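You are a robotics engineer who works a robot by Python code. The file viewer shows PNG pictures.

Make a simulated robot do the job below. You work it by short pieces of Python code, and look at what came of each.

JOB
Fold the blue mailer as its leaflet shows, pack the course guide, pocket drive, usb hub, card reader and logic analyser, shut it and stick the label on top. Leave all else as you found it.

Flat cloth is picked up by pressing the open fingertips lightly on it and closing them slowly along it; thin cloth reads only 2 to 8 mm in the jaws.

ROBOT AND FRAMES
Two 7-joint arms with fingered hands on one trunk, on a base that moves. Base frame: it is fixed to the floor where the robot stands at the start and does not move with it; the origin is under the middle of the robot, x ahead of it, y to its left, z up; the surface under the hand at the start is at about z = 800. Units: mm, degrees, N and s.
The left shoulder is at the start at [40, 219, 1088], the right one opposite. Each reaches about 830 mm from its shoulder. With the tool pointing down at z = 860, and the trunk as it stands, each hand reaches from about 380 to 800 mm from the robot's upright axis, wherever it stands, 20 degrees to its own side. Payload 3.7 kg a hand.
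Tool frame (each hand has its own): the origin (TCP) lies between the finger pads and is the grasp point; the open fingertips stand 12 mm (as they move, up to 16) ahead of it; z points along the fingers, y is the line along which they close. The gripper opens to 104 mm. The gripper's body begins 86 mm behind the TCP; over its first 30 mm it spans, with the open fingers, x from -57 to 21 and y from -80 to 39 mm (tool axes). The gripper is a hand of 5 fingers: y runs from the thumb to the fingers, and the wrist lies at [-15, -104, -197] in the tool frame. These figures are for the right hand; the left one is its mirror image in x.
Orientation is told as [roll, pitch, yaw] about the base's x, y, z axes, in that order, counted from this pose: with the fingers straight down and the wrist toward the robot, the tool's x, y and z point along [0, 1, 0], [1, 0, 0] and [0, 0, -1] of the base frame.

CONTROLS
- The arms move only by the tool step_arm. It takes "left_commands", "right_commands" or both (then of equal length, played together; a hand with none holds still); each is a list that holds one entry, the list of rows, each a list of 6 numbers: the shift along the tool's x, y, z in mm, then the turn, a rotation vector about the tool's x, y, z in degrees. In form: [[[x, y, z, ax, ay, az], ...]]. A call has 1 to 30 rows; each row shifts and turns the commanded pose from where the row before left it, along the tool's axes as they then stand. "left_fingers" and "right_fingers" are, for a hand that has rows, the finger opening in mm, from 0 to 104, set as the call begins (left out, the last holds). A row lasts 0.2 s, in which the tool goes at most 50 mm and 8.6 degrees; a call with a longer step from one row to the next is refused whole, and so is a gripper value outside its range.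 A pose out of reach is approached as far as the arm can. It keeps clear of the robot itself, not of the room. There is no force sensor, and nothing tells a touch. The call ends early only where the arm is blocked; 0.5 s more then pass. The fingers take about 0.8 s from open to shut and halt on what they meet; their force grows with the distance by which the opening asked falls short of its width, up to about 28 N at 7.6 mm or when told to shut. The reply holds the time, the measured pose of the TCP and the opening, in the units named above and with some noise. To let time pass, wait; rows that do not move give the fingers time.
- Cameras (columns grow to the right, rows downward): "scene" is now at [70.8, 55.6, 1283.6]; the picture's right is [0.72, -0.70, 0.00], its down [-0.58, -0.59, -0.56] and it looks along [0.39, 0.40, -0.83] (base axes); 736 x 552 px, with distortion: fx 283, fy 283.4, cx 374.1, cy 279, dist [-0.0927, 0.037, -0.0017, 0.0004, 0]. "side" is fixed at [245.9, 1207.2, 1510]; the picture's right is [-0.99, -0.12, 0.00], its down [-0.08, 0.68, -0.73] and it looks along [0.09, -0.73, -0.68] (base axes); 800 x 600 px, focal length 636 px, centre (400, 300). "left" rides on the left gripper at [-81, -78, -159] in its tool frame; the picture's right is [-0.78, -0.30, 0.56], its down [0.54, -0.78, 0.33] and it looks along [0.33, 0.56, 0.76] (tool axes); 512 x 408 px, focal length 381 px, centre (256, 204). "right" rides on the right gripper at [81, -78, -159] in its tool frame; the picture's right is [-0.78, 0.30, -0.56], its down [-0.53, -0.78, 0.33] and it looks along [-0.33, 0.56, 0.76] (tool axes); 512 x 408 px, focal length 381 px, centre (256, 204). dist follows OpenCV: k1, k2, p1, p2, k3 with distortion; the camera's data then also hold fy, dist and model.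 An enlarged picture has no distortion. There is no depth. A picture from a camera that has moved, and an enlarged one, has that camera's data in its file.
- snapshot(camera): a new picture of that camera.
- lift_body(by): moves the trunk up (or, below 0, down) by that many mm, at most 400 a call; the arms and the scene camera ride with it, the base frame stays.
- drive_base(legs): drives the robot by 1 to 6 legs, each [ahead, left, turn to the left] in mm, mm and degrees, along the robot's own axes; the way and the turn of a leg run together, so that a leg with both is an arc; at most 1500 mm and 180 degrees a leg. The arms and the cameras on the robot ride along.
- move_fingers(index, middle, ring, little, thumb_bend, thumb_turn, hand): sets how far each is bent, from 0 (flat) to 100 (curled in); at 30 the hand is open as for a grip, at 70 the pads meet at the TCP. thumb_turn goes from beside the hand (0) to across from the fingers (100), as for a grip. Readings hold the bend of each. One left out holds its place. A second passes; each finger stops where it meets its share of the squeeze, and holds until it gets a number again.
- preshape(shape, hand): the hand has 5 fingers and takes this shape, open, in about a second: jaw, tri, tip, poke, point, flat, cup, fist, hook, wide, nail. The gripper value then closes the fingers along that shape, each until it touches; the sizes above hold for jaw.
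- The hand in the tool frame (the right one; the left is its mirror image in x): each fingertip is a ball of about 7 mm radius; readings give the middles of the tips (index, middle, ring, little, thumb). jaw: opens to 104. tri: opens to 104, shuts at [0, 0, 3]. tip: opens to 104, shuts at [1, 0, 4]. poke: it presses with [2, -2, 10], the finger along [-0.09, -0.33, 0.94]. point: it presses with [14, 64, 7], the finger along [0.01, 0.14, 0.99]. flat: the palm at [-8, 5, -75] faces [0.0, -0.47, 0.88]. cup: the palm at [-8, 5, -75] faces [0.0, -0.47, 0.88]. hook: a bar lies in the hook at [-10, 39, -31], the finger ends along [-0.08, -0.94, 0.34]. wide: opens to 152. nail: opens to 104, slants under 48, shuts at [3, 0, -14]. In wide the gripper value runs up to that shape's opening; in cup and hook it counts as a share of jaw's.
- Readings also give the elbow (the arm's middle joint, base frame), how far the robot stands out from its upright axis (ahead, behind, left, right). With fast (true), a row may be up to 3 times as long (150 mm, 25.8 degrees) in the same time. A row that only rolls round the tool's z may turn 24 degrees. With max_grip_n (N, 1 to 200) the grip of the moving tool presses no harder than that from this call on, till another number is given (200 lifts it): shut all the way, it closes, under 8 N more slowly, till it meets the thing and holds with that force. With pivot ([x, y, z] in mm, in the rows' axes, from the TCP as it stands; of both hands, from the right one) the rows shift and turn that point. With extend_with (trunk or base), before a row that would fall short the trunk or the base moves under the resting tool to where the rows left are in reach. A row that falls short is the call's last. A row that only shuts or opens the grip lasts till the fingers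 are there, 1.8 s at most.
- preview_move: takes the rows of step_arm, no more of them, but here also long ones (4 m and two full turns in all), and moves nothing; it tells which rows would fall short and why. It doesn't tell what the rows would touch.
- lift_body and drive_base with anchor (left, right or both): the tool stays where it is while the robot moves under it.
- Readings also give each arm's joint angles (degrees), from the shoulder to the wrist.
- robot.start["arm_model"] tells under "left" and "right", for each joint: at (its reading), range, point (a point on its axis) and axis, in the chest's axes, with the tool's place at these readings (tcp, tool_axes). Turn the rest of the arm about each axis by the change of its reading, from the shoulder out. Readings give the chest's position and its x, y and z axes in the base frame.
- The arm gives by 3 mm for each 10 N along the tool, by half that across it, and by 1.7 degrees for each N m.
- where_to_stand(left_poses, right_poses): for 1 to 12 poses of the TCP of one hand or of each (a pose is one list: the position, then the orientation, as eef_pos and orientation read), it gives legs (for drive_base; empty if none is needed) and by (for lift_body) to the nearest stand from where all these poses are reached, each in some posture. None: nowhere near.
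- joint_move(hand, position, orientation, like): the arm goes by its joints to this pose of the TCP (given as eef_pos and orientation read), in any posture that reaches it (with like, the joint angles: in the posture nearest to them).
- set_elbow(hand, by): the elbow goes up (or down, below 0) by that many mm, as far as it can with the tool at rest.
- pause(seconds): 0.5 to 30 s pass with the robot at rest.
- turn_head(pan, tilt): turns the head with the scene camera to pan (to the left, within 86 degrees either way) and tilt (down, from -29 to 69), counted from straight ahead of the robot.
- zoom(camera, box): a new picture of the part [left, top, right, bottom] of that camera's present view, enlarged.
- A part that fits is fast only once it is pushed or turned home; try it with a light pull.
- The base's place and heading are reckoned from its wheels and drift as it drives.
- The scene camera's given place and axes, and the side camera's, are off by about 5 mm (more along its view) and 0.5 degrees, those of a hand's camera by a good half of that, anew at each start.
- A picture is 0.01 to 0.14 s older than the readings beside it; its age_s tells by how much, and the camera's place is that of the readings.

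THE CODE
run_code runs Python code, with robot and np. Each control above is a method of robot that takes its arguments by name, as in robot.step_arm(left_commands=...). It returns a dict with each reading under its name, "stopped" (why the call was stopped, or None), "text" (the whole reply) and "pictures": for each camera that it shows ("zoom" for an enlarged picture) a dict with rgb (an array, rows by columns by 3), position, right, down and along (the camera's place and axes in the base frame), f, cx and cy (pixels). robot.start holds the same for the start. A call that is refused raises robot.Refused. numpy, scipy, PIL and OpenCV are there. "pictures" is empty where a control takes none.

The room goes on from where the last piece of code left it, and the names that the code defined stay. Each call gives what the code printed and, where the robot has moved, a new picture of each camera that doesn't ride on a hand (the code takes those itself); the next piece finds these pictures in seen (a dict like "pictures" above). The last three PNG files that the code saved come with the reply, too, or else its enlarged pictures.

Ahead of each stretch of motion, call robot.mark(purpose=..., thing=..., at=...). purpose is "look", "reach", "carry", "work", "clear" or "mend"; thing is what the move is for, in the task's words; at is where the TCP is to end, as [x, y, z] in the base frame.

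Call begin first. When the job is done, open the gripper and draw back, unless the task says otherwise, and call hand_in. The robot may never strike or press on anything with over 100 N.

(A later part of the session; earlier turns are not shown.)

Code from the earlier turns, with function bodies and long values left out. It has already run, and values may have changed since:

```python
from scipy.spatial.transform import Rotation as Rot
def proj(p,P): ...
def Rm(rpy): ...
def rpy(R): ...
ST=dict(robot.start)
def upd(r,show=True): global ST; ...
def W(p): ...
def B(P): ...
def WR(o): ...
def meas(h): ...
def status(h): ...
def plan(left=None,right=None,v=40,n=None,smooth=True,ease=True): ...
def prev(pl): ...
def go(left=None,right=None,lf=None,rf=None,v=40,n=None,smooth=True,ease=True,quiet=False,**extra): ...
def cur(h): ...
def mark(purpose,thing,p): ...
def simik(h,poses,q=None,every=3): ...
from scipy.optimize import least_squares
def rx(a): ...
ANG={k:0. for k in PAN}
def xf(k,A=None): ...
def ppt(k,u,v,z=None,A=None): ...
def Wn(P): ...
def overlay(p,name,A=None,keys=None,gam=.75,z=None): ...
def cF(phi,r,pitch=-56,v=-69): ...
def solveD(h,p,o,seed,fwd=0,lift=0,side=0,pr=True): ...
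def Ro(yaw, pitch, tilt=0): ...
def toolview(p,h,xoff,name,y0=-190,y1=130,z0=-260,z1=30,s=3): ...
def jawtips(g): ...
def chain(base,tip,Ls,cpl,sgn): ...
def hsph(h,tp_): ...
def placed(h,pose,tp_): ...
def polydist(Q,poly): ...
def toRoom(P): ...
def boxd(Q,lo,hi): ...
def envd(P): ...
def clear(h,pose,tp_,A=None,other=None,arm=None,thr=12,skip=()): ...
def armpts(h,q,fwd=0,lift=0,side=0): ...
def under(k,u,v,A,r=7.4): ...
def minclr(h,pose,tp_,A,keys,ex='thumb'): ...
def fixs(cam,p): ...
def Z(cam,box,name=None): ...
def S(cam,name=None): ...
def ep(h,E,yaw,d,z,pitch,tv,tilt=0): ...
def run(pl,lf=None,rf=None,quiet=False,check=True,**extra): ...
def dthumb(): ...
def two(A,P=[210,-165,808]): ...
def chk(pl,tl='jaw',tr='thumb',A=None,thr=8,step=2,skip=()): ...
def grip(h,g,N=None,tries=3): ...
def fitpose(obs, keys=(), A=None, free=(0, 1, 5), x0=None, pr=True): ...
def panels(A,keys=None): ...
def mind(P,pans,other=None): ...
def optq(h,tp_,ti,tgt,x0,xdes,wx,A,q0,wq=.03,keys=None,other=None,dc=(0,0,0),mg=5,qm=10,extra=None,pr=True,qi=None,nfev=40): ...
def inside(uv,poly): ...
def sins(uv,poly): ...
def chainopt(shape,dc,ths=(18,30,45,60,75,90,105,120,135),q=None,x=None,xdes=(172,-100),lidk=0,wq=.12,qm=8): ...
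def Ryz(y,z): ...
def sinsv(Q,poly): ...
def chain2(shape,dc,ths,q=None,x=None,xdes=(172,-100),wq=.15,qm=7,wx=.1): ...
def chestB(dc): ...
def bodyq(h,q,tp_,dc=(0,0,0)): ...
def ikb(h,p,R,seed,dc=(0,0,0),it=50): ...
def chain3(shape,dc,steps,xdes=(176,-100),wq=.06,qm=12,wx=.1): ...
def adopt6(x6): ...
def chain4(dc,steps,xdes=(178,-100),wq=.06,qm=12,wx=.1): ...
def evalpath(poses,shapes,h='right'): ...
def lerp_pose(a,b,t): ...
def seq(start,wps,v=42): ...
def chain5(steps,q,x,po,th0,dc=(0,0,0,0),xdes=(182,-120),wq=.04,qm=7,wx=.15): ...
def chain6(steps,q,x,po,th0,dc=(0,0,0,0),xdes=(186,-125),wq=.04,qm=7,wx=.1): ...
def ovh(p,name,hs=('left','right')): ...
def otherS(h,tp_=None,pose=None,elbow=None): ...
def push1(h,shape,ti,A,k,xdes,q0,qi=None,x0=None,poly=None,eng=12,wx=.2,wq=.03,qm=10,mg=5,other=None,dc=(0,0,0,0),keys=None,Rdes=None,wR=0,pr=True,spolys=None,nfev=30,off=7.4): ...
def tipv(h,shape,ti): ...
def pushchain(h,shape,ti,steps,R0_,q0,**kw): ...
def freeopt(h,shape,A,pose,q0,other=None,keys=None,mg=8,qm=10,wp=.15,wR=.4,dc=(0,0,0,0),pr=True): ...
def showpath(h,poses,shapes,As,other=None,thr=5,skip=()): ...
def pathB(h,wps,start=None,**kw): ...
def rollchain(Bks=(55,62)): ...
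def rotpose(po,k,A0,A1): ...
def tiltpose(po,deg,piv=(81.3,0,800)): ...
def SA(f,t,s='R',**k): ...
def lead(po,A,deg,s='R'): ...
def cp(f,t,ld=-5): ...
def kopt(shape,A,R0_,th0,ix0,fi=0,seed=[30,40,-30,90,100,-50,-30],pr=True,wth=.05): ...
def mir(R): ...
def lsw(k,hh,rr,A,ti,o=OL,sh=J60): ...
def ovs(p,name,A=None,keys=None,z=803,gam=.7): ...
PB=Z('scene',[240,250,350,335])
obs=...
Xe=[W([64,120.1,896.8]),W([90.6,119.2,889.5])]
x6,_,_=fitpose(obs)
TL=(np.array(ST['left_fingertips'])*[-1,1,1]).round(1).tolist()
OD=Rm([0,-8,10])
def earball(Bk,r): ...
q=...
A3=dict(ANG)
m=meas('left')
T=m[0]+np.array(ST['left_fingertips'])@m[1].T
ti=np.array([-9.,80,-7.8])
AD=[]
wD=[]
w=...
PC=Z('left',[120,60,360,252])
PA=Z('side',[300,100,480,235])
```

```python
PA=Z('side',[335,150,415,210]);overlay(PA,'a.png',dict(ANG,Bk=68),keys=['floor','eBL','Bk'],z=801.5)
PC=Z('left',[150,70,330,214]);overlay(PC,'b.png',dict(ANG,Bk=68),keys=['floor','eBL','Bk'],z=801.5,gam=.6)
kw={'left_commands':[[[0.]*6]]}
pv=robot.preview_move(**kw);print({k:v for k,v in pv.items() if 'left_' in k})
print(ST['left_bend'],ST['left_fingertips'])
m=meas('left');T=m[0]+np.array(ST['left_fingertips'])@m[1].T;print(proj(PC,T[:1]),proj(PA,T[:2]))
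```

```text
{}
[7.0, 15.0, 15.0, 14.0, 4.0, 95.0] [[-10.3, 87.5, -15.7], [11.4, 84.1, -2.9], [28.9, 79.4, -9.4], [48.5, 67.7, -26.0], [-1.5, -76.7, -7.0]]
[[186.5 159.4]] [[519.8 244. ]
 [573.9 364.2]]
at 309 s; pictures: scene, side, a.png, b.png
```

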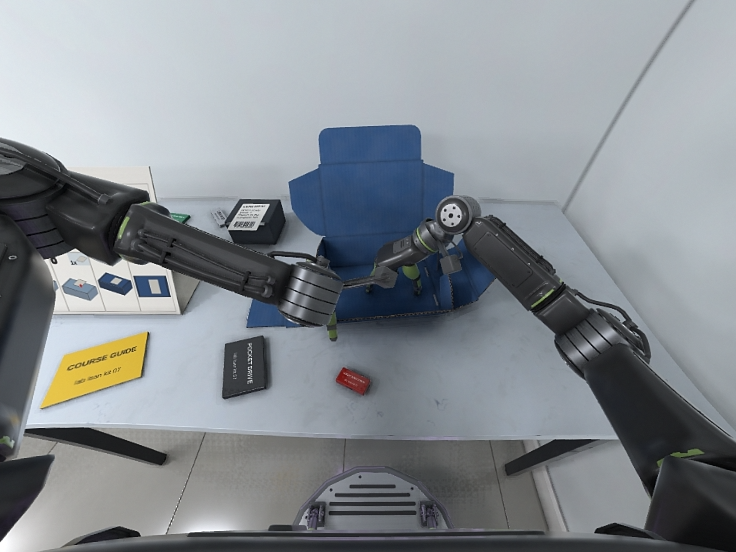

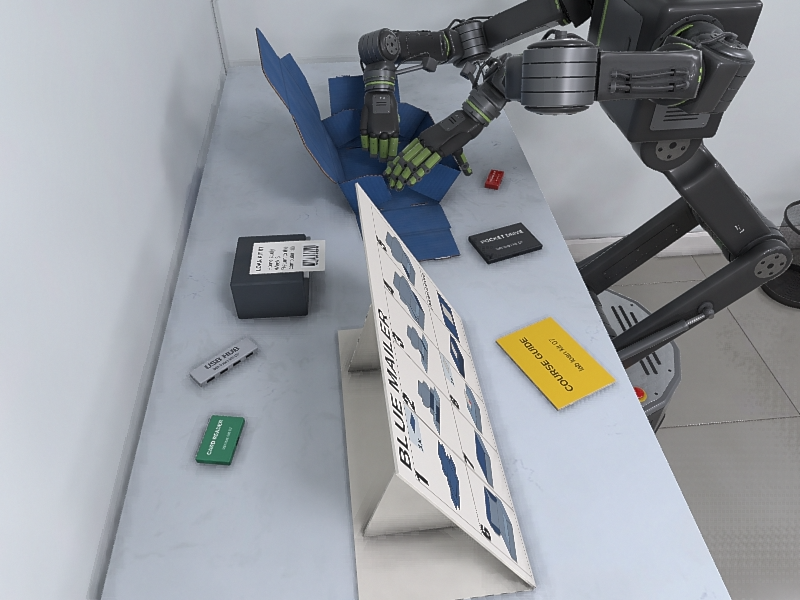

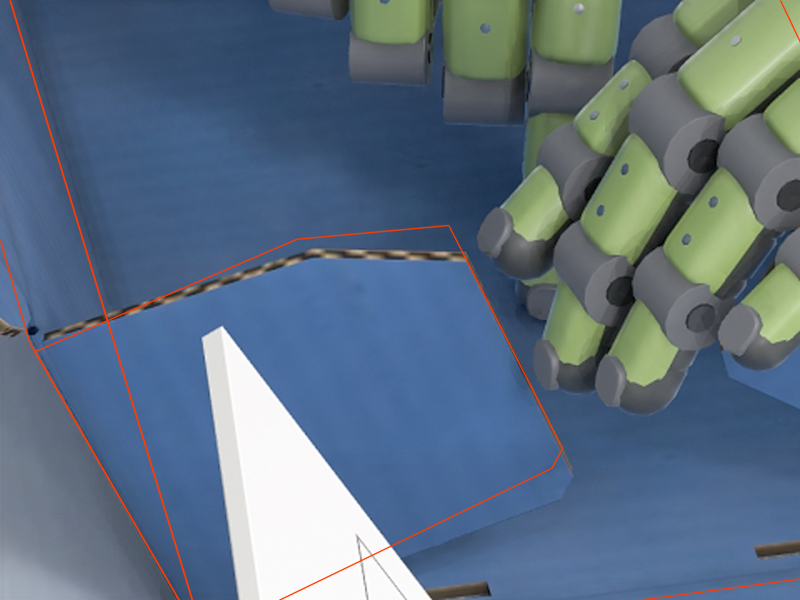

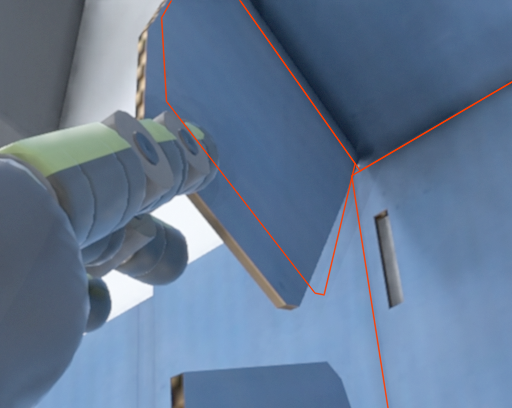

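```python
ANG.update(Bk=68,eBL=84)
J104=jawtips(104);J50=jawtips(50);J3=jawtips(3)
th=tipv('left',J104,4)
def tpose(b,pt,yw): o=Rm([0,pt,yw]);return (np.array(b,float)-o@th,o)
w1=[tpose((-120,101,856),-20,2),tpose((-103,100,860),-24,-6),tpose((-89,100,863),-24,-12)]
showpath('left',w1,J104,[dict(ANG,F=f) for f in (61,76,91)],other=otherS('right'),thr=10)
def Ppose(Bk,tau,h=49,r=60,e=None):
    A=dict(ANG,Bk=Bk);
    if e: A['eBL']=e
    o=Ro(-90,0,tau);c=ppt('eBL',81.3+h,123.5+r,801.5,A);return (c-o@np.array([0,0,3.5]),o)
for Bk,tau,g in [(68,-2,J50),(68,-2,J3),(90,20,J3)]:
    po=Ppose(Bk,tau);print(Bk,po[0],rpy(po[1]))
    q,e,mg,PP=ikb('left',po[0],po[1],[60,45,-70,100,70,-60,10]);print('  q',np.round(q),e,mg,'elb',PP[3],'wr',PP[5])
    print('  ',clear('left',po,g,dict(ANG,Bk=Bk,F=76),arm=(PP[3],PP[5]),thr=14))
w2=[tpose((-100,108,897),-16,-28),([5,126,932],Ro(-62,-5,0)),([40,128,905],Ro(-88,0,-2)),Ppose(68,-2)]
pb=pathB('left',w2,start=w1[-1],v=14);showpath('left',pb,J104,dict(ANG,F=76),other=otherS('right'),thr=7)
q=simik('left',[(W(p),WR(R)) for p,R in pathB('left',w1,v=14)+pb],every=5)
```

```text
0 [-65. 103. 879.] {'F:thumb': -5, 'F:thumbtip': -1}
1 [-50.  94. 887.] {'F:thumb': -2, 'F:thumbtip': -2}
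2 [-37.  89. 890.] {'F:thumbtip': 0, 'F:thumb': 2}
68 [ 44.5 129.8 872.8] [ -2.   0. -90.]
  q [ 74.  31. -64.  69. 100. -78. -50.] 1.3740133226659067e-13 36.882181879826135 elb [-169.   402.9 1021.6] wr [  66.4  234.2 1069.3]
   {}
68 [ 44.5 129.8 872.8] [ -2.   0. -90.]
  q [ 74.  31. -64.  69. 100. -78. -50.] 1.3740133226659067e-13 36.882181879826135 elb [-169.   402.9 1021.6] wr [  66.4  234.2 1069.3]
   {'eBL:littletip': -2, 'eBL:middletip': -1, 'eBL:ringtip': -1, 'eBL:thumbtip': 0, 'eBL:indextip': 1, 'eBL:little': 5, 'eBL:thumb': 5, 'eBL:middle': 5, 'eBL:ring': 5, 'eBL:index': 6}
90 [ 20.4 129.8 853.8] [ 20.   0. -90.]
  q [ 66.  43. -66.  99.  81. -59. -42.] 1.7619771694131268e-13 45.2929987958734 elb [-209.6  464.8 1002.4] wr [ -32.8  234.2 1044.2]
   {'eBL:littletip': -2, 'eBL:middletip': -1, 'eBL:ringtip': -1, 'eBL:thumbtip': 0, 'eBL:indextip': 1, 'eBL:little': 5, 'eBL:thumb': 5, 'eBL:middle': 5, 'eBL:ring': 5, 'eBL:index': 6}
0 [-39.  88. 892.] {'F:thumb': -5, 'F:thumbtip': -2}
1 [-41.  86. 895.] {'F:thumb': -5, 'F:thumbtip': -4}
2 [-44.  85. 900.] {'F:thumbtip': -5, 'F:thumb': -4}
3 [-46.  84. 904.] {'F:thumbtip': -5, 'F:thumb': 1}
4 [-48.  83. 908.] {'F:thumbtip': 0, 'F:thumb': 6}
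5 [-49.  82. 911.] {'F:thumbtip': 5}
0 tcp [-66. 117. 855.] err 0 m 18 [  97.   28. -109.  126.   44.  -94.  118.] elb [-156.  388. 1119.] wr [-200.  110. 1034.]
5 tcp [-66. 104. 877.] err 0 m 13 [  90.   29. -104.  131.   29. -101.  111.] elb [-155.  390. 1087.] wr [-228.  111. 1031.]
10 tcp [-48.  93. 888.] err 0 m 13 [ 78.  35. -93. 131.  15. -95.  94.] elb [-174.  420. 1034.] wr [-220.  130. 1025.]
15 tcp [-41.  86. 895.] err 0 m 14 [ 70.  38. -82. 130.  17. -87.  80.] elb [-189.  436. 1007.] wr [-204.  144. 1037.]
20 tcp [-50.  82. 914.] err 0 m 14 [ 75.  42. -78. 130.  33. -76.  69.] elb [-193.  455. 1034.] wr [-185.  164. 1072.]
25 tcp [-42.  90. 923.] err 0 m 20 [ 78.  46. -76. 124.  49. -65.  50.] elb [-204.  474. 1047.] wr [-149.  189. 1092.]
30 tcp [-18. 111. 930.] err 0 m 30 [ 78.  48. -71. 114.  69. -59.  23.] elb [-212.  484. 1051.] wr [ -95.  222. 1108.]
35 tcp [  5. 126. 932.] err 0 m 43 [ 77.  45. -67. 101.  86. -63.  -3.] elb [-203.  472. 1047.] wr [ -39.  240. 1119.]
40 tcp [ 23. 127. 926.] err 0 m 45 [ 76.  40. -64.  88.  95. -70. -24.] elb [-187.  446. 1040.] wr [   8.  241. 1118.]
45 tcp [ 38. 128. 908.] err 0 m 37 [ 77.  33. -64.  74. 100. -78. -43.] elb [-170.  413. 1038.] wr [  53.  234. 1104.]
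49 tcp [ 44. 130. 873.] err 0 m 37 [ 74.  31. -64.  69. 100. -78. -50.] elb [-169.  403. 1022.] wr [  66.  234. 1069.]
at 309 s; pictures: none, as the robot has not moved
```

```python
w1=[tpose((-120,101,856),-20,2),tpose((-103,100,860),-24,-6),tpose((-89,100,863),-24,-12)]
PP0=Ppose(68,-2,e=90)
w2=[tpose((-108,106,876),-20,-22),tpose((-108,116,904),-14,-34),([5,124,934],Ro(-64,-4,0)),([40,124,912],Ro(-88,0,-2))]
pb=pathB('left',w2,start=w1[-1],v=14);showpath('left',pb,J104,dict(ANG,F=76),other=otherS('right'),thr=5)
mark('work','front wall of the mailer',w1[-1][0])
pr_=cur('right')
go(left=w1,right=[(pr_[0]+[0,4.5,0.5],pr_[1])],lf=104,v=22)
PA=Z('side',[300,100,480,235]);overlay(PA,'a.png',dict(ANG,F=90),keys=['floor','eFL','Bk','F','eBR','eFR'],z=801.5)
mark('reach','left back ear (hold the back wall upright)',PP0[0])
go(left=w2,v=36,quiet=True)
go(left=[PP0],lf=50,v=16)
PA=Z('side',[300,100,480,235]);overlay(PA,'b.png',dict(ANG,F=76),keys=['floor','eFL','eBL','Bk','F','eBR','eFR'],z=801.5)
PC=S('left');overlay(PC,'c.png',dict(ANG,F=76),keys=['floor','eBL','Bk'],z=801.5,gam=.6)
```

```text
0 [-40.  89. 890.] {'F:thumb': -6, 'F:thumbtip': -4}
1 [-45.  88. 892.] {'F:thumb': -8, 'F:thumbtip': -7}
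2 [-50.  87. 894.] {'F:thumb': -5, 'F:thumbtip': -5}
3 [-55.  86. 896.] {'F:thumb': -2, 'F:thumbtip': -2}
4 [-57.  86. 899.] {'F:thumbtip': -1, 'F:thumb': 1}
5 [-58.  85. 902.] {'F:thumbtip': 0, 'F:thumb': 5}
6 [-59.  85. 907.] {'F:thumbtip': 4}
left: tcp[-37.6  89.7 890.6] rpy[ -0.1 -24.  -12.1] d(meas-cmd)[-0.4  0.7  0.7] dang[-0.1  0.  -0.1] gap 100.6 q[ 110.   28. -125.  130.   24.  -77.  118.] elbow[-170.  394. 1177.]
   index [ 15.8  72.  911.8] mid [ 18.8  88.9 911.1] thumb [-89.4 101.5 865. ] | tool [-6.1, 59.7, 3.4] [0.7, -58.9, 1.8]
right: tcp[-14.1 -22.5 812.6] rpy[-0.3 -0.8 79.5] d(meas-cmd)[-0.9  2.6  4.1] dang[ 0.7 -0.4 -0.2] gap 91.3 q[ 56.  23. -50.  82.  80. -78. -42.] elbow[-256. -285.  931.]
   index [ -6.5  28.2 809.1] mid [ -6.6 -28.3 859.4] thumb [-25.4 -81.5 809.9] | tool [1.8, 51.2, 4.2] [0.3, -60.1, 1.9]
left: tcp[ 43.1 124.6 872.9] rpy[ -2.    0.  -90.1] d(meas-cmd)[-1.1  1.1 -0. ] dang[-0.  -0.  -0.1] gap 53.3 q[  96.   32. -104.   70.  131.  -60.  -58.] elbow[-163.  408. 1116.]
   index [ 36.5  93.3 869.4] mid [ 53.4  90.4 868.4] thumb [ 42.5 158.3 869.9] | tool [-6.4, 31.3, 3.7] [-0.5, -33.7, 3.0]
at 317 s; pictures: scene, side, a.png, b.png, c.png
```

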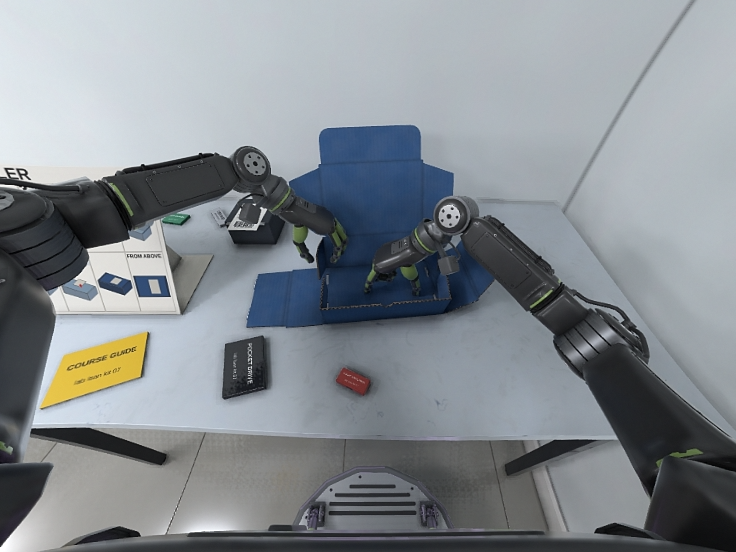

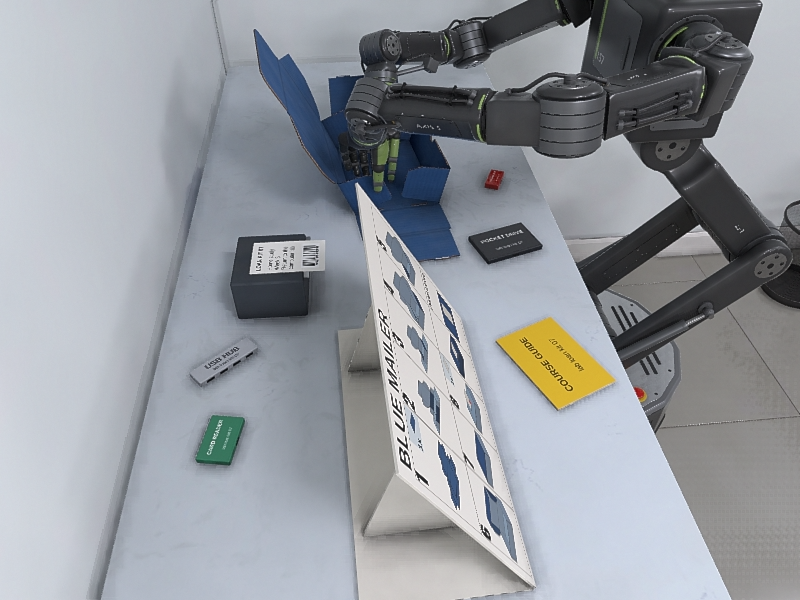

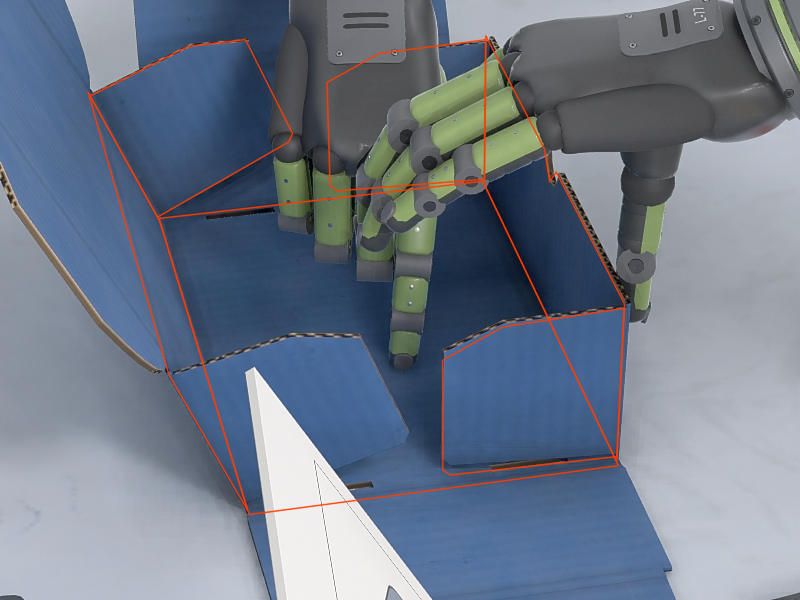

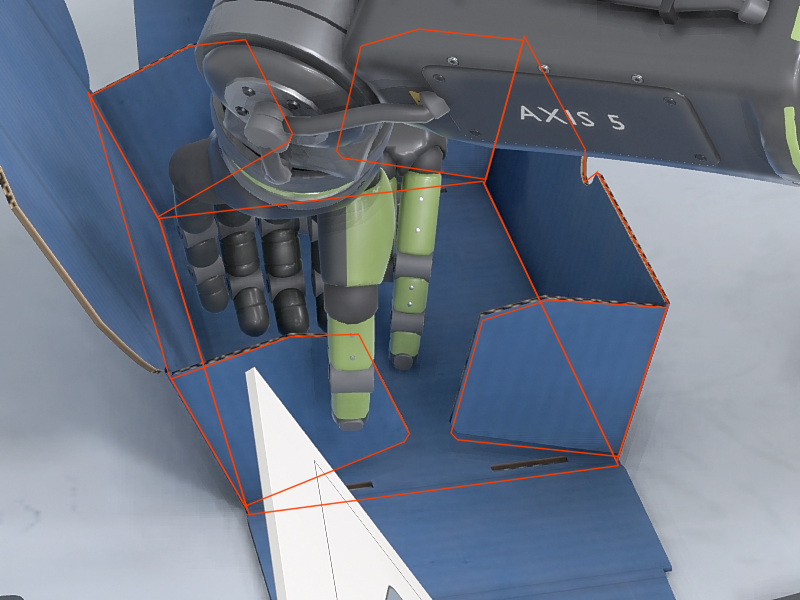

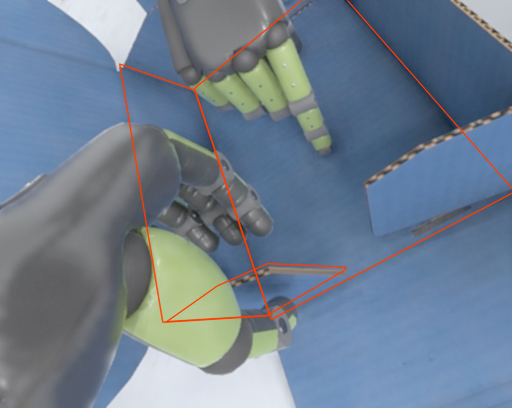

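```python
ANG.update(F=76,eBL=90)
mark('work','back wall of the mailer (turn it upright by its ear)',Ppose(90,20,e=90)[0])
grip('left',0)
p0=cur('left')
wr=[rotpose(p0,'eBL',ANG,dict(ANG,Bk=b)) for b in (75,82,88,91)]
wr[-1]=(wr[-1][0]+[0,0,-1.5],wr[-1][1])
showpath('right',[cur('right')],'nail',dict(ANG,Bk=91),thr=10)
go(left=wr,v=20)
ANG.update(Bk=90)
PA=Z('side',[300,40,480,235]);overlay(PA,'a.png',ANG,z=801.5)
PB=Z('scene',[280,190,520,370]);overlay(PB,'b.png',ANG,z=801.5)
```

```text
left gap 0.0 t 319.6 [[-6.1, 6.2, 2.7], [10.9, 7.0, 4.5], [28.4, 7.2, -1.1], [43.3, 5.4, -12.4], [-0.4, -5.8, 3.6]]
0 [-13. -25. 808.] {'floor:thumbtip': -4, 'floor:indextip': -3, 'table:thumbtip': -1, 'table:indextip': 0, 'floor:thumb': 3, 'floor:index': 4, 'table:thumb': 6, 'table:index': 7}
left: tcp[ 17.2 123.9 854.3] rpy[ 21.2  -0.4 -90.4] d(meas-cmd)[-2.   0.4  3.1] dang[-0.4 -0.2 -0.4] gap 0.0 q[ 103.   42. -116.  100.  103.  -29.  -42.] elbow[-192.  460. 1137.]
   index [ 10.7 117.5 848.2] mid [ 29.7 117.7 854. ] thumb [ 18.1 129.7 850.8] | tool [-8.2, 6.4, 3.4] [-0.4, -5.8, 3.6]
at 322 s; pictures: scene, side, a.png, b.png
```

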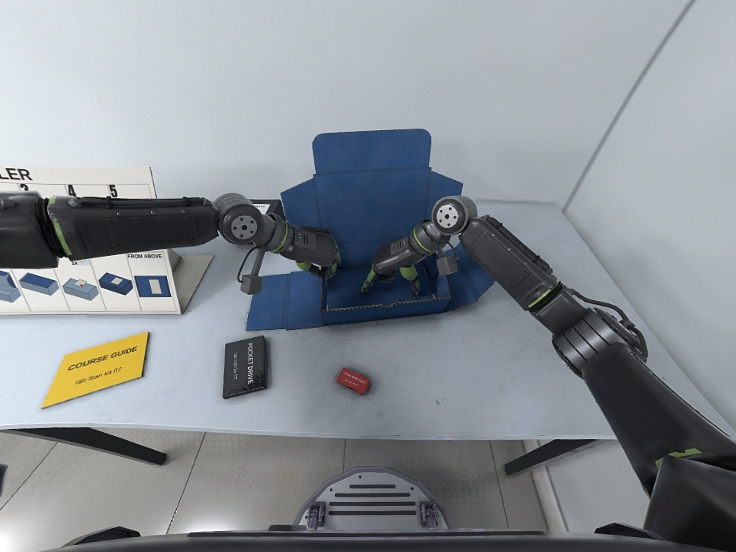

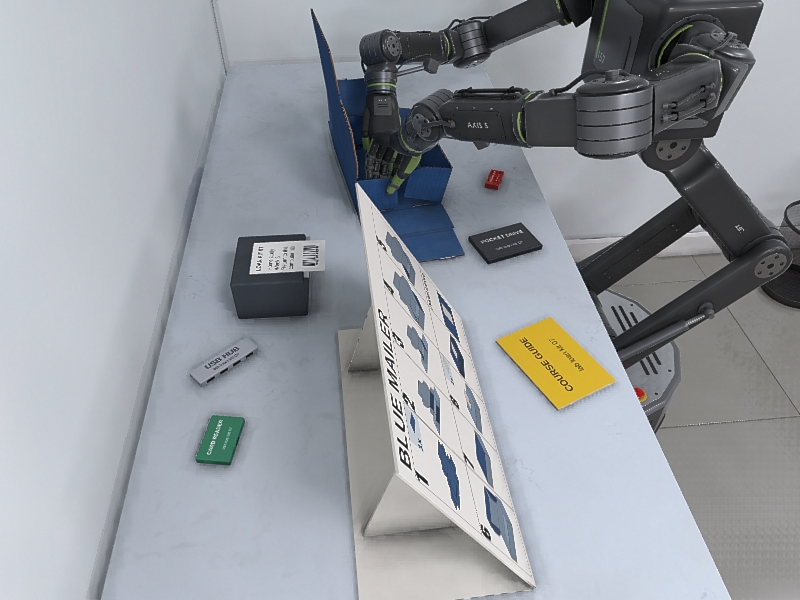

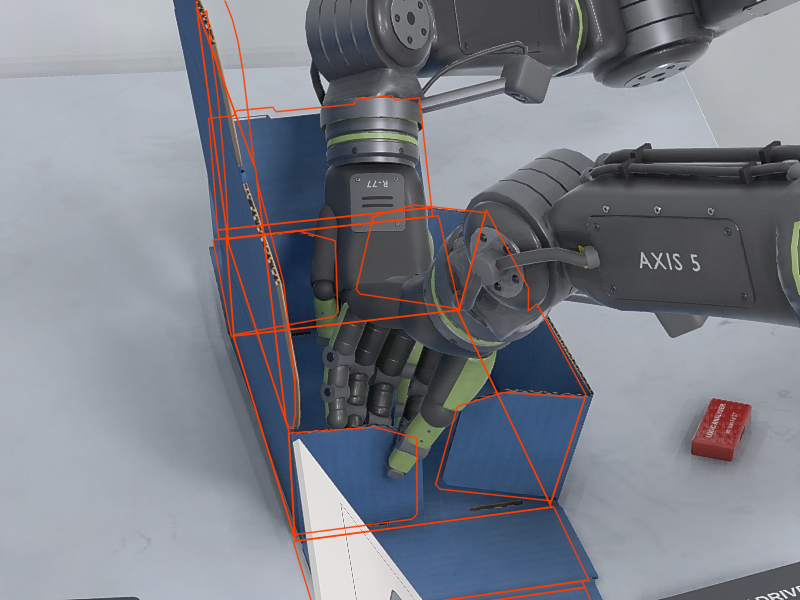

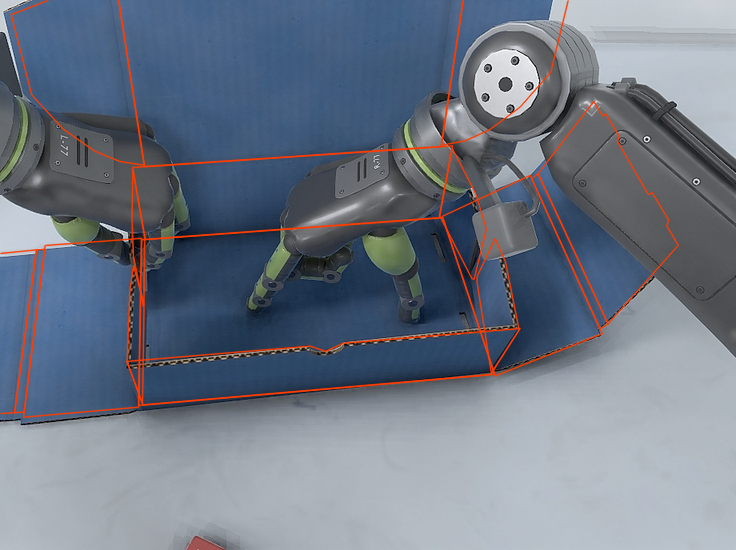

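```python
PB=Z('scene',[240,260,350,345]);ovs(PB,'a.png',ANG,['floor','oL','sL','iL','F'])
PC=Z('scene',[400,235,510,325]);ovs(PC,'b.png',ANG,['floor','oR','sR','iR','F','eFR'])
PA=Z('side',[345,180,465,270]);ovs(PA,'c.png',ANG,['floor','oL','sL','iL','F'])
```

```text
at 325 s; pictures: a.png, b.png, c.png
```

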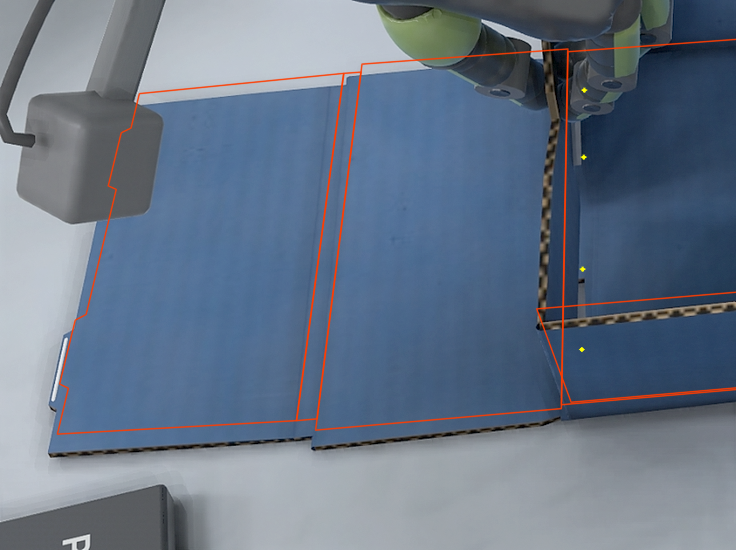

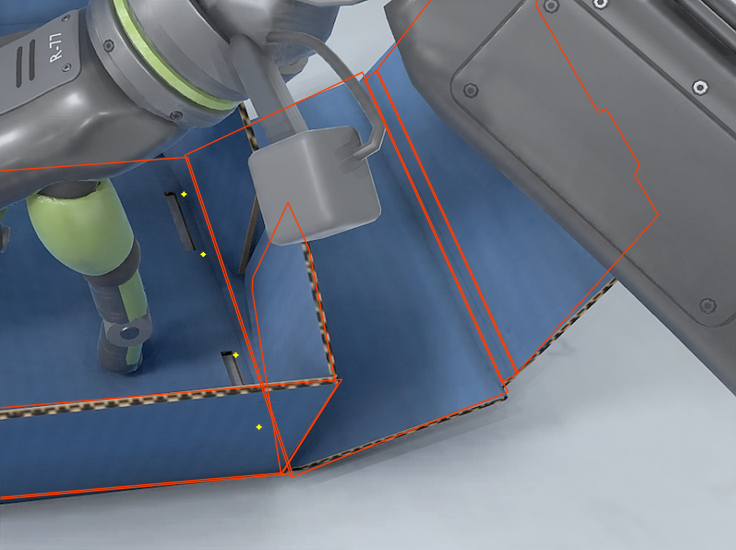

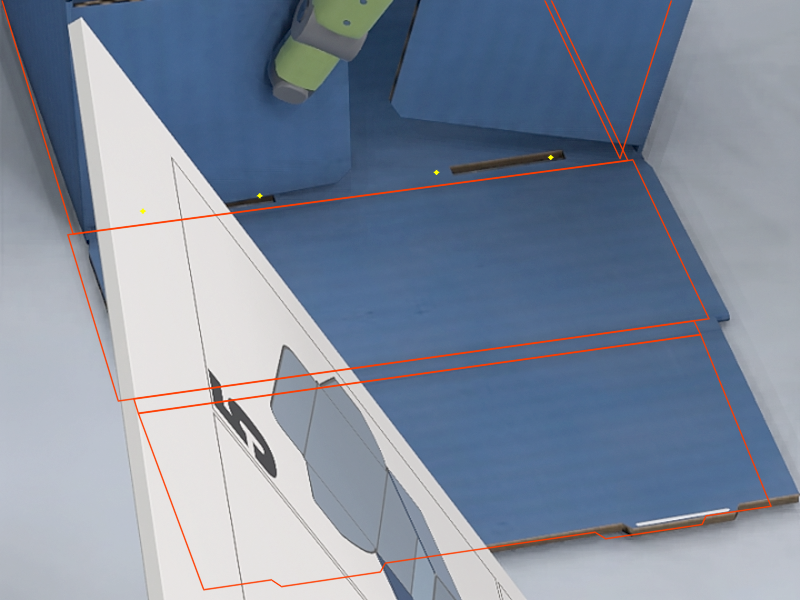

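```python
obs=[(PA,(797,494),'iL',(-75.7,287.3)),(PA,(728,318),'oL',(-82.8,205)),(PA,(452,170),'floor',(-26,120)),(PA,(563,155),'floor',(-60,120)),(PA,(274,198),'floor',(26,120)),
(PB,(50,453),'iL',(-75.7,287.3)),(PB,(312,446),'oL',(-82.8,205)),(PB,(579,165),'floor',(26,120)),(PB,(582,280),'floor',(-26,120)),
(PC,(171,192),'floor',(60,-120)),(PC,(188,249),'floor',(26,-120)),(PC,(228,352),'floor',(-26,-120)),(PC,(504,395),'oR',(-82.8,-205))]
x6,A_,_=fitpose(obs,keys=('oR',));
x6b,A_b,_=fitpose(obs,keys=('oR',),free=(0,1,2,3,4,5))
status('right');status('left')
```

```text
pose [-0.7  2.3  0.   0.   0.   1.5] {'oR': 24.2} res [ 0.8  2.2  0.3 -0.6 -0.6  1.   0.1  0.5  0.1  0.4  0.3  0.7  0.2 -0.3 -1.5 -0.  -1.6 -0.9  0.7 -0.7  2.4  0.5  0.5 -0.7  1.2 -0.4]
pose [ 0.1  2.2 -1.1  0.6 -0.5  1.7] {'oR': 25.6} res [ 1.2  0.7  0.3 -1.3 -0.9  0.9 -0.2  0.5 -0.2  0.1  0.3  0.4  0.8 -0.4 -1.4 -0.4 -1.3 -1.   0.1 -0.2  1.9  1.1  0.1 -0.1  0.1 -0. ]
right: tcp[-14.6 -20.4 811.7] rpy[-0.3  0.1 79.8] d(meas-cmd)[-1.4  4.7  3.2] dang[-0.2 -0.3  0.1] gap 94.0 q[ 57.  23. -51.  82.  79. -78. -42.] elbow[-257. -279.  939.]
   index [ -3.7  37.7 809.1] mid [ -7.  -25.4 858.6] thumb [-24.4 -74.6 809.6] | tool [-0.5, 59.1, 2.5] [0.0, -55.1, 2.2]
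left: tcp[ 17.2 123.9 854.3] rpy[ 21.2  -0.4 -90.4] d(meas-cmd)[-2.   0.4  3.1] dang[-0.4 -0.2 -0.4] gap 0.0 q[ 103.   42. -116.  100.  103.  -29.  -42.] elbow[-192.  460. 1137.]
   index [ 10.7 117.5 848.2] mid [ 29.7 117.7 854. ] thumb [ 18.1 129.7 850.8] | tool [-8.2, 6.4, 3.4] [-0.4, -5.8, 3.6]
at 325 s; pictures: none, as the robot has not moved
```

```python
adopt6(x6);ANG.update(oR=24.5)
PC=Z('scene',[415,240,475,290]);ovs(PC,'a.png',ANG,['floor','oR','eBR','eFR','Bk'],z=801.5,gam=.55)
PD=S('right');ovs(PD,'b.png',ANG,['floor','oR','eBR','eFR','Bk'],z=801.5,gam=.55)
PE=S('left');ovs(PE,'c.png',ANG,['floor','oR','eBR','eFR','Bk','eBL','eFL'],z=801.5,gam=.55)
```

```text
FR {'C': array([411.7,  91.7,   0. ]), 'Y': np.float64(21.36184710530721)}
at 328 s; pictures: a.png, b.png, c.png
```

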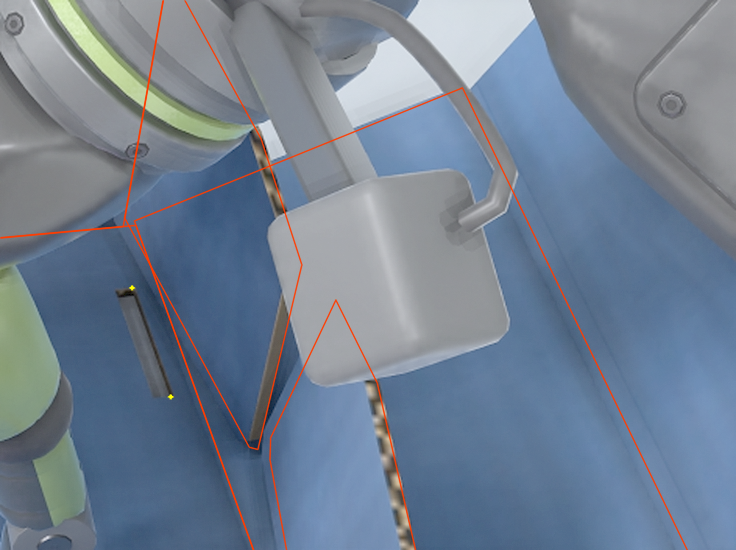

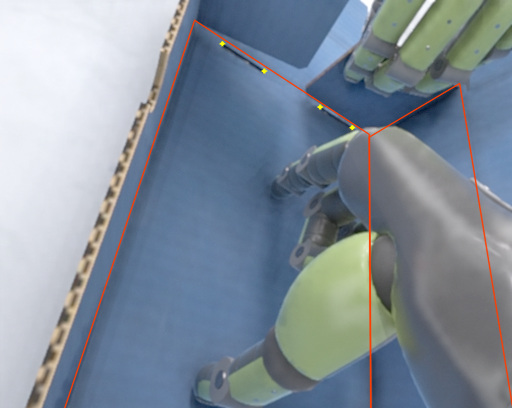

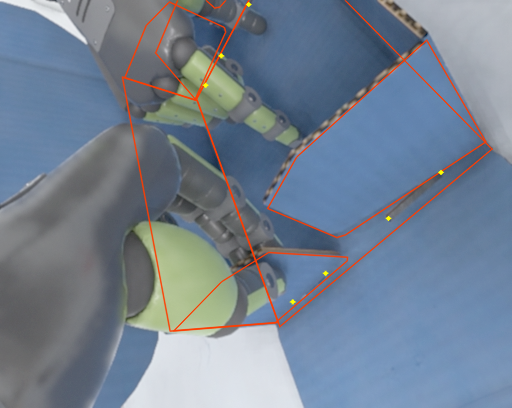

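```python
ANG.update(Bk=88.5)
def nailtips(g): a=g/2+6.5;return [[0,a,2+ (104-g)*.04],[-9,-3,-45],[-26,-7,-50],[-37,-9,-56],[0.3,-a-.5,2+(104-g)*.03]]
def ipose(f,t,d,u,o,g=104,s='R'):
    A=SA(f,t,s);b=under('i'+s,u,-(211.5+d) if s=='R' else 211.5+d,A);R=Rm(o) if np.shape(o)==(3,) else o
    return (b-R@tipv('right' if s=='R' else 'left',nailtips(g),0),R)
def Rr_(roll,pitch,yaw): return rx(roll)@Rm([0,pitch,yaw])
steps=[(24.5,28,66,Rr_(25,-5,12),104,76),(25,44,66,Rr_(25,-5,12),104,76),(30,60,64,Rr_(24,-5,11),104,76),(39,73,62,Rr_(21,-5,9),104,76),(52,78,60,Rr_(17,-6,7),104,76),(66,78,59,Rr_(12,-10,4),104,76),(78,76,58,Rr_(6,-25,0),104,76)]
wg=[ipose(f,t,d,-4,o,g) for f,t,d,o,g,F in steps];Ag=[SA(f,t,F=F,eBR=83 if f<35 else 90,eFR=86 if f<55 else 90) for f,t,d,o,g,F in steps]
q=np.array(ST['right_joint angles'])
for w,A,st in zip(wg,Ag,steps):
    q,e,mg,PP=ikb('right',w[0],w[1],q,it=80)
    print(st[:3],np.round(w[0]),'ix',np.round(w[0]+w[1]@tipv('right',nailtips(104),0)),'th',np.round(w[0]+w[1]@tipv('right',nailtips(104),4)),np.round(q),round(e),round(mg),'elb',np.round(PP[3]),clear('right',w,nailtips(104),A,arm=(PP[3],PP[5]),thr=9))
print('ear top',[ (F,ppt('eFR',-155,-175,801.5,dict(ANG,F=F))) for F in (76,80,85,90)])
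for f,t in [(66,78),(78,76),(84,78),(88,85),(90,100),(90,115),(90,130)]:
    A=SA(f,t,F=76,eFR=90);R_,t_=xf('iR',A);c=ppt('eFR',-155,-175,801.5,A);print(f,t,'ear corner in inner-wall frame',(c-t_)@R_)
```

```text
(24.5, 28, 66) [ -61. -260.  877.] ix [  -4. -250.  885.] th [-119. -268.  866.] [ 26.  64. -20. 104.  87. -55.   9.] 0 40 elb [-458. -430.  968.] {'iR:index': -2, 'iR:indextip': 1}
(25, 44, 66) [ -61. -244.  890.] ix [  -4. -234.  898.] th [-119. -252.  878.] [ 29.  64. -22. 107.  85. -55.  13.] 0 37 elb [-452. -430.  971.] {'iR:index': 0, 'iR:indextip': 1}
(30, 60, 64) [ -61. -216.  903.] ix [  -4. -207.  910.] th [-119. -223.  892.] [ 36.  64. -28. 112.  80. -56.  23.] 0 32 elb [-440. -432.  981.] {'iR:indextip': 1, 'iR:index': 3}
(39, 73, 62) [ -62. -182.  912.] ix [  -4. -174.  918.] th [-120. -187.  902.] [ 46.  63. -39. 117.  71. -58.  36.] 0 27 elb [-418. -430.  994.] {'iR:indextip': 1, 'iR:index': 5}
(52, 78, 60) [ -62. -149.  916.] ix [  -4. -143.  922.] th [-120. -153.  906.] [ 56.  60. -51. 122.  61. -62.  49.] 0 22 elb [-390. -425. 1007.] {'iR:indextip': 1, 'iR:index': 6}
(66, 78, 59) [ -62. -116.  913.] ix [  -4. -114.  921.] th [-119. -118.  900.] [ 65.  56. -63. 127.  47. -68.  64.] 0 17 elb [-359. -414. 1016.] {'iR:indextip': 1, 'iR:index': 7}
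(78, 76, 58) [-58. -89. 895.] ix [ -4. -92. 918.] th [-110.  -86.  868.] [ 55.  48. -66. 134.  13. -78.  75.] 0 10 elb [-343. -385.  967.] {'iR:indextip': 1, 'F:thumbtip': 3, 'F:thumb': 4, 'iR:index': 6}
ear top [(76, array([ -49.3, -127.1,  885.4])), (80, array([ -43.5, -127.1,  883. ])), (85, array([ -36.5, -127.1,  879.4])), (90, array([ -29.9, -127.1,  875.2]))]
66 78 ear corner in inner-wall frame [ -49.2 -241.9  816.2]
78 76 ear corner in inner-wall frame [ -49.2 -226.9  807.5]
84 78 ear corner in inner-wall frame [ -49.2 -218.9  803.4]
88 85 ear corner in inner-wall frame [ -49.2 -213.1  801.1]
90 100 ear corner in inner-wall frame [ -49.2 -209.3  800.6]
90 115 ear corner in inner-wall frame [ -49.2 -208.4  800.8]
90 130 ear corner in inner-wall frame [ -49.2 -207.5  801.3]
at 328 s; pictures: none, as the robot has not moved
```

```python
wa=[([-16,-28,880],Rm([0,-1,76])),([-35,-110,942],Rr_(8,-4,52)),([-55,-215,945],Rr_(18,-5,25)),([-61,-266,915],Rr_(24,-5,14)),wg[0]]
pb=pathB('right',wa,v=14);showpath('right',pb,nailtips(104),ANG,other=otherS('left'),thr=8)
simik('right',[(W(p),WR(R)) for p,R in pb],every=8)
pl=plan(right=wa,v=40);r=prev(pl)
```

```text
0 [-14. -27. 814.] {'floor:indextip': 2, 'floor:thumbtip': 2, 'table:indextip': 5, 'table:thumbtip': 5, 'floor:thumb': 8}
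0 tcp [-14. -27. 814.] err 0 m 39 [ 59.  25. -55.  81.  83. -76. -42.] elb [-261. -289.  950.] wr [ -20. -132. 1011.]
8 tcp [-19. -40. 905.] err 0 m 45 [ 72.  34. -63.  90.  93. -70. -26.] elb [-263. -335. 1017.] wr [ -44. -156. 1095.]
16 tcp [ -36. -114.  942.] err 0 m 43 [ 68.  50. -56. 101.  94. -64. -12.] elb [-329. -397. 1021.] wr [ -99. -242. 1115.]
24 tcp [ -50. -186.  945.] err 0 m 38 [ 59.  62. -47. 106.  93. -58.   1.] elb [-396. -431. 1021.] wr [-143. -309. 1107.]
32 tcp [ -61. -266.  917.] err 0 m 40 [ 43.  72. -37. 104.  97. -51.   6.] elb [-457. -447. 1022.] wr [-175. -382. 1070.]
36 tcp [ -61. -260.  877.] err 0 m 40 [ 35.  70. -33. 104.  93. -47.   9.] elb [-461. -443. 1002.] wr [-177. -375. 1030.]
every row is in reach
right fingertips at the last pose, as now bent (base frame): [[489.0, -143.0, 881.0], [451.0, -200.0, 914.0], [457.0, -217.0, 914.0], [463.0, -229.0, 916.0], [398.0, -195.0, 868.0]]
at 330 s; pictures: scene, side
```

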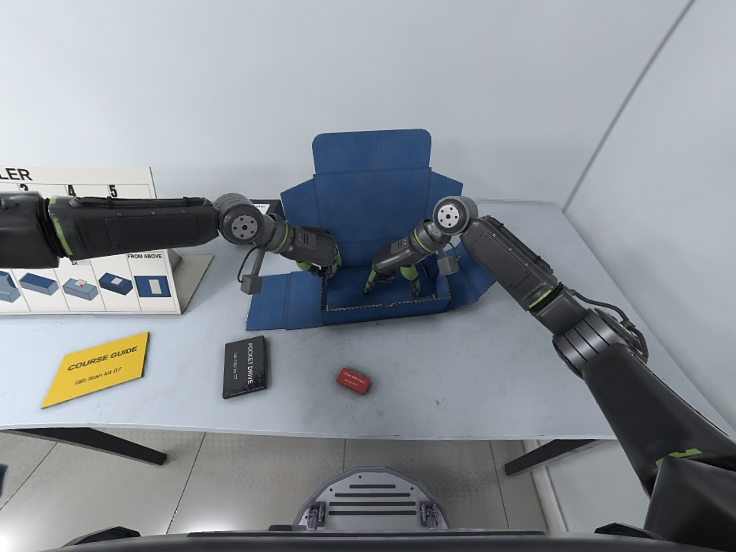

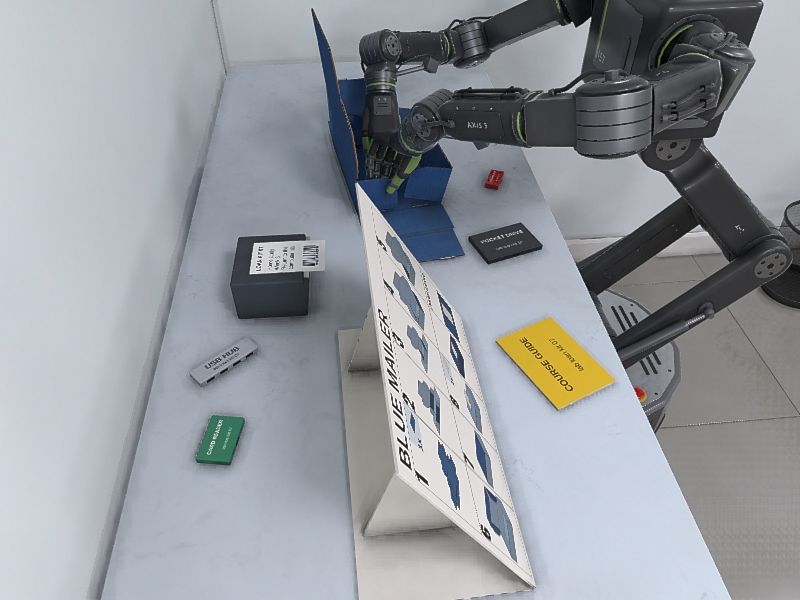

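```python
mark('reach','right side wall of the mailer',wg[0][0])
go(right=wa,v=40)
r=upd(robot.preshape(shape='tip',hand='right'));status('right');status('left');print(ST['right_fingertips'],ST['right_bend'])
PA=Z('side',[310,55,450,160]);ovs(PA,'a.png',ANG,['floor','oR','sR','iR','eBR','eFR','Bk','F'],z=801.5)
PB=Z('scene',[400,210,530,325]);ovs(PB,'b.png',ANG,['floor','oR','sR','iR','eBR','eFR','Bk','F'],z=801.5)
```

```text
right: tcp[ -64.3 -256.4  873.8] rpy[25.2 -9.8  8.5] d(meas-cmd)[-3.2  3.5 -3.3] dang[ 0.4 -0.2 -0.2] gap 98.4 q[ 24.  63. -18. 105.  86. -55.   9.] elbow[-460. -425.  964.]
   index [  -8.7 -246.   880.4] mid [ -70.3 -285.4  911.2] thumb [-122.6 -264.8  863.2] | tool [0.5, 56.9, 3.7] [0.1, -59.8, 0.5]
right: tcp[ -64.4 -256.3  874.2] rpy[25.  -9.7  8.6] d(meas-cmd)[-3.2  3.7 -2.9] dang[ 0.2 -0.1 -0.1] gap 98.4 q[ 24.  63. -18. 105.  86. -55.   9.] elbow[-461. -422.  965.]
   index [  -8.7 -245.8  880.7] mid [ -70.3 -285.2  911.8] thumb [-122.7 -264.8  863.7] | tool [0.5, 56.9, 3.7] [0.1, -59.8, 0.5]
left: tcp[ 23.6 123.1 852.2] rpy[ 21.2  -0.2 -91.6] d(meas-cmd)[0.7 2.5 1. ] dang[-0.2 -0.2 -0.1] gap 0.0 q[ 102.   42. -116.  100.  103.  -29.  -42.] elbow[-182.  464. 1136.]
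   index [ 19.5 116.  846.6] mid [ 33.5 117.7 853.1] thumb [ 24.  128.3 850.2] | tool [-5.7, 7.2, 3.8] [-0.5, -5.2, 1.9]
[[0.5, 56.9, 3.7], [-8.7, -3.7, -46.8], [-26.0, -6.8, -54.8], [-36.4, -7.8, -61.9], [0.1, -59.8, 0.5]] [31.0, 93.0, 95.0, 96.0, 15.0, 98.0]
at 334 s; pictures: scene, side, a.png, b.png
```

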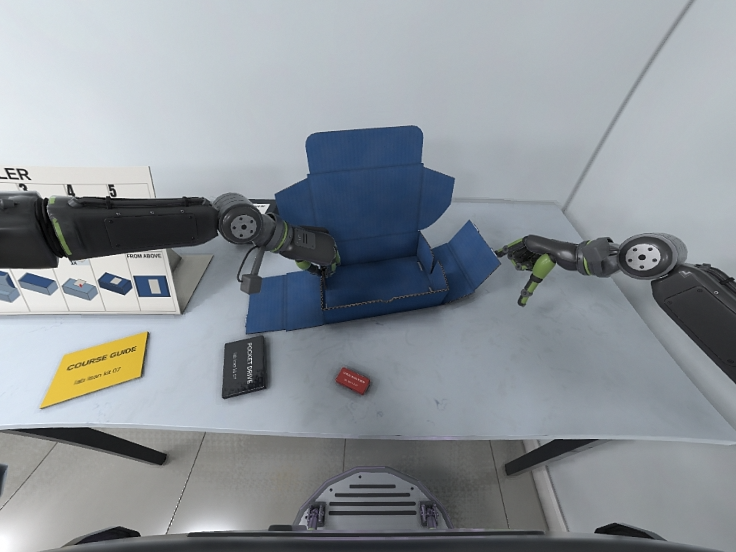

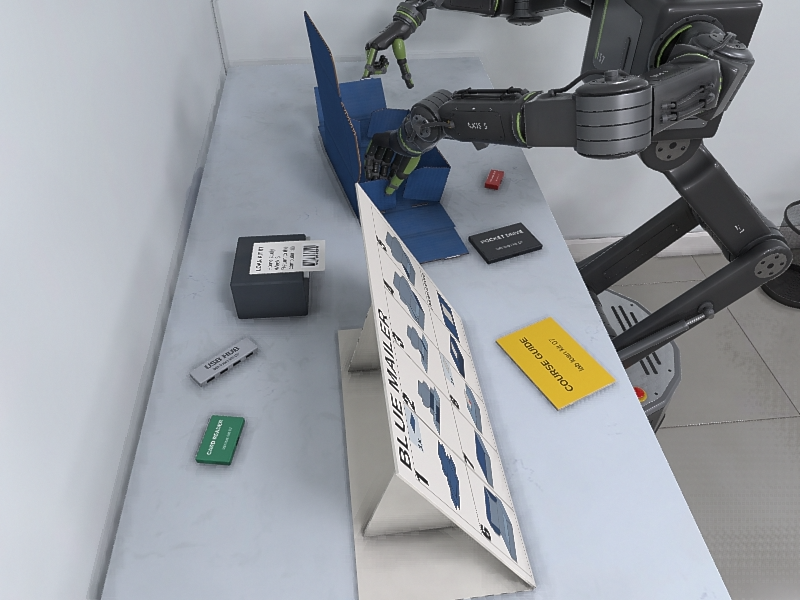

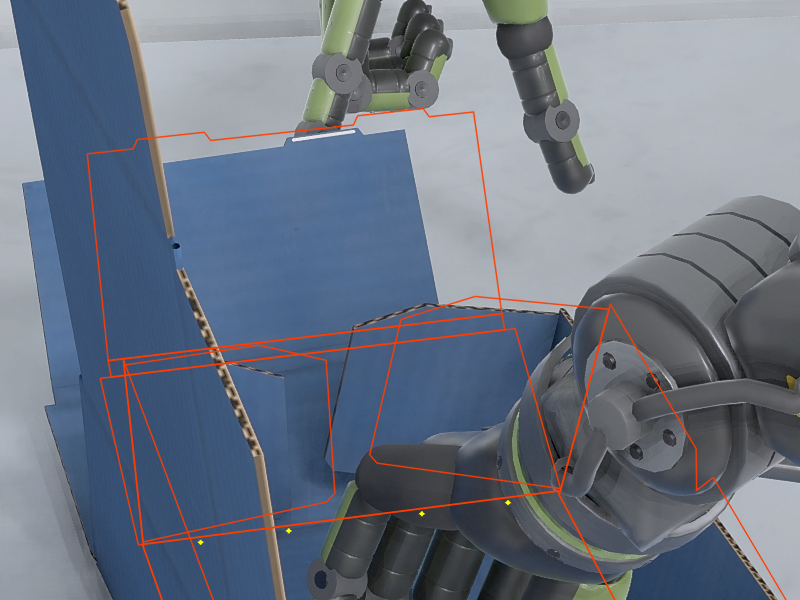

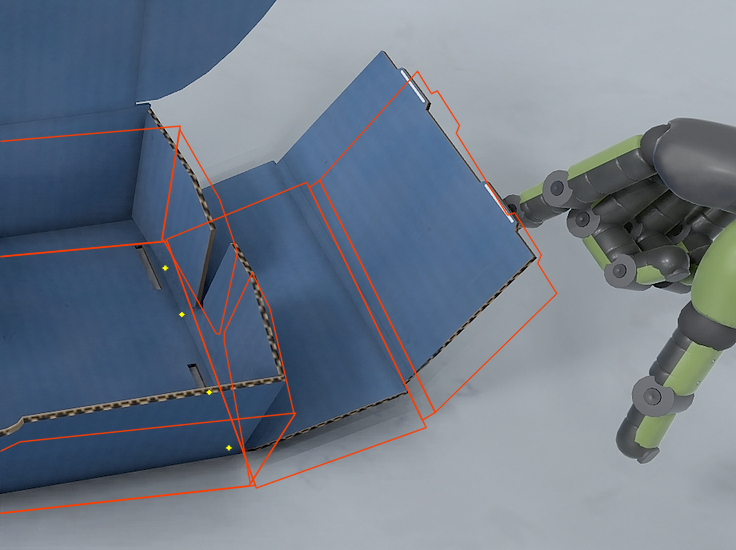

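```python
PC=Z('scene',[240,260,350,345]);ovs(PC,'a.png',ANG,['floor','oL','sL','iL','F'])
PD=Z('side',[345,180,485,285]);ovs(PD,'b.png',ANG,['floor','oL','sL','iL','F'])
obs=[(PB,(141,246),'floor',(60,-120)),(PB,(158,290),'floor',(26,-120)),(PB,(193,364),'floor',(-26,-120)),(PB,(407,393),'oR',(-82.8,-205)),(PB,(275,161),'oR',(82.8,-205)),(PB,(534,257),'iR',(-75.7,-287.3)),(PB,(383,52),'iR',(75.7,-287.3)),
(PA,(404,131),'iR',(-75.7,-287.3)),(PA,(24,184),'iR',(75.7,-287.3)),(PA,(46,406),'oR',(82.8,-205))]
A0=dict(ANG)
def fitside(obs,s='R',free=(0,1,5),extra=(),A=None):
    A=dict(A or ANG);x6=np.zeros(6)
    def f(x):
        x6[list(free)]=x[:len(free)];y=x[len(free):];A['o'+s]=y[0];A['s'+s]=A['i'+s]=y[1]/2;A.update(zip(extra,y[2:]));r=[]
        Rr=Rot.from_euler('xyz',x6[3:],degrees=True).as_matrix()
        for p,px,k,uv in obs:
            X=Wn(Rr@(ppt(k,*uv,A=A)-[0,0,800])+[0,0,800]+x6[:3])[0];r+=list((proj(p,X)[0]-px)*np.linalg.norm(p['position']-X)/p['f'])
        return np.array(r)
    so=least_squares(f,np.r_[x6[list(free)],A['o'+s],A['s'+s]*2,[A[k] for k in extra]]);f(so.x)
    print('pose',x6,'phi %.1f psi %.1f'%(A['o'+s],2*A['s'+s]),{k:round(A[k],1) for k in extra},'res',so.fun);return x6.copy(),A
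x6,A_=fitside(obs)
```

```text
pose [9.8 4.8 0.  0.  0.  3.9] phi 20.3 psi 40.9 {} res [-0.5 -0.1  0.9  0.2 -0.3  0.3  0.4 -0.6 -0.2 -0.2 -0.3  1.1  0.  -0.1  0.4 -0.1 -0.4  0.1 -0.4 -0.2]
at 334 s; pictures: a.png, b.png
```

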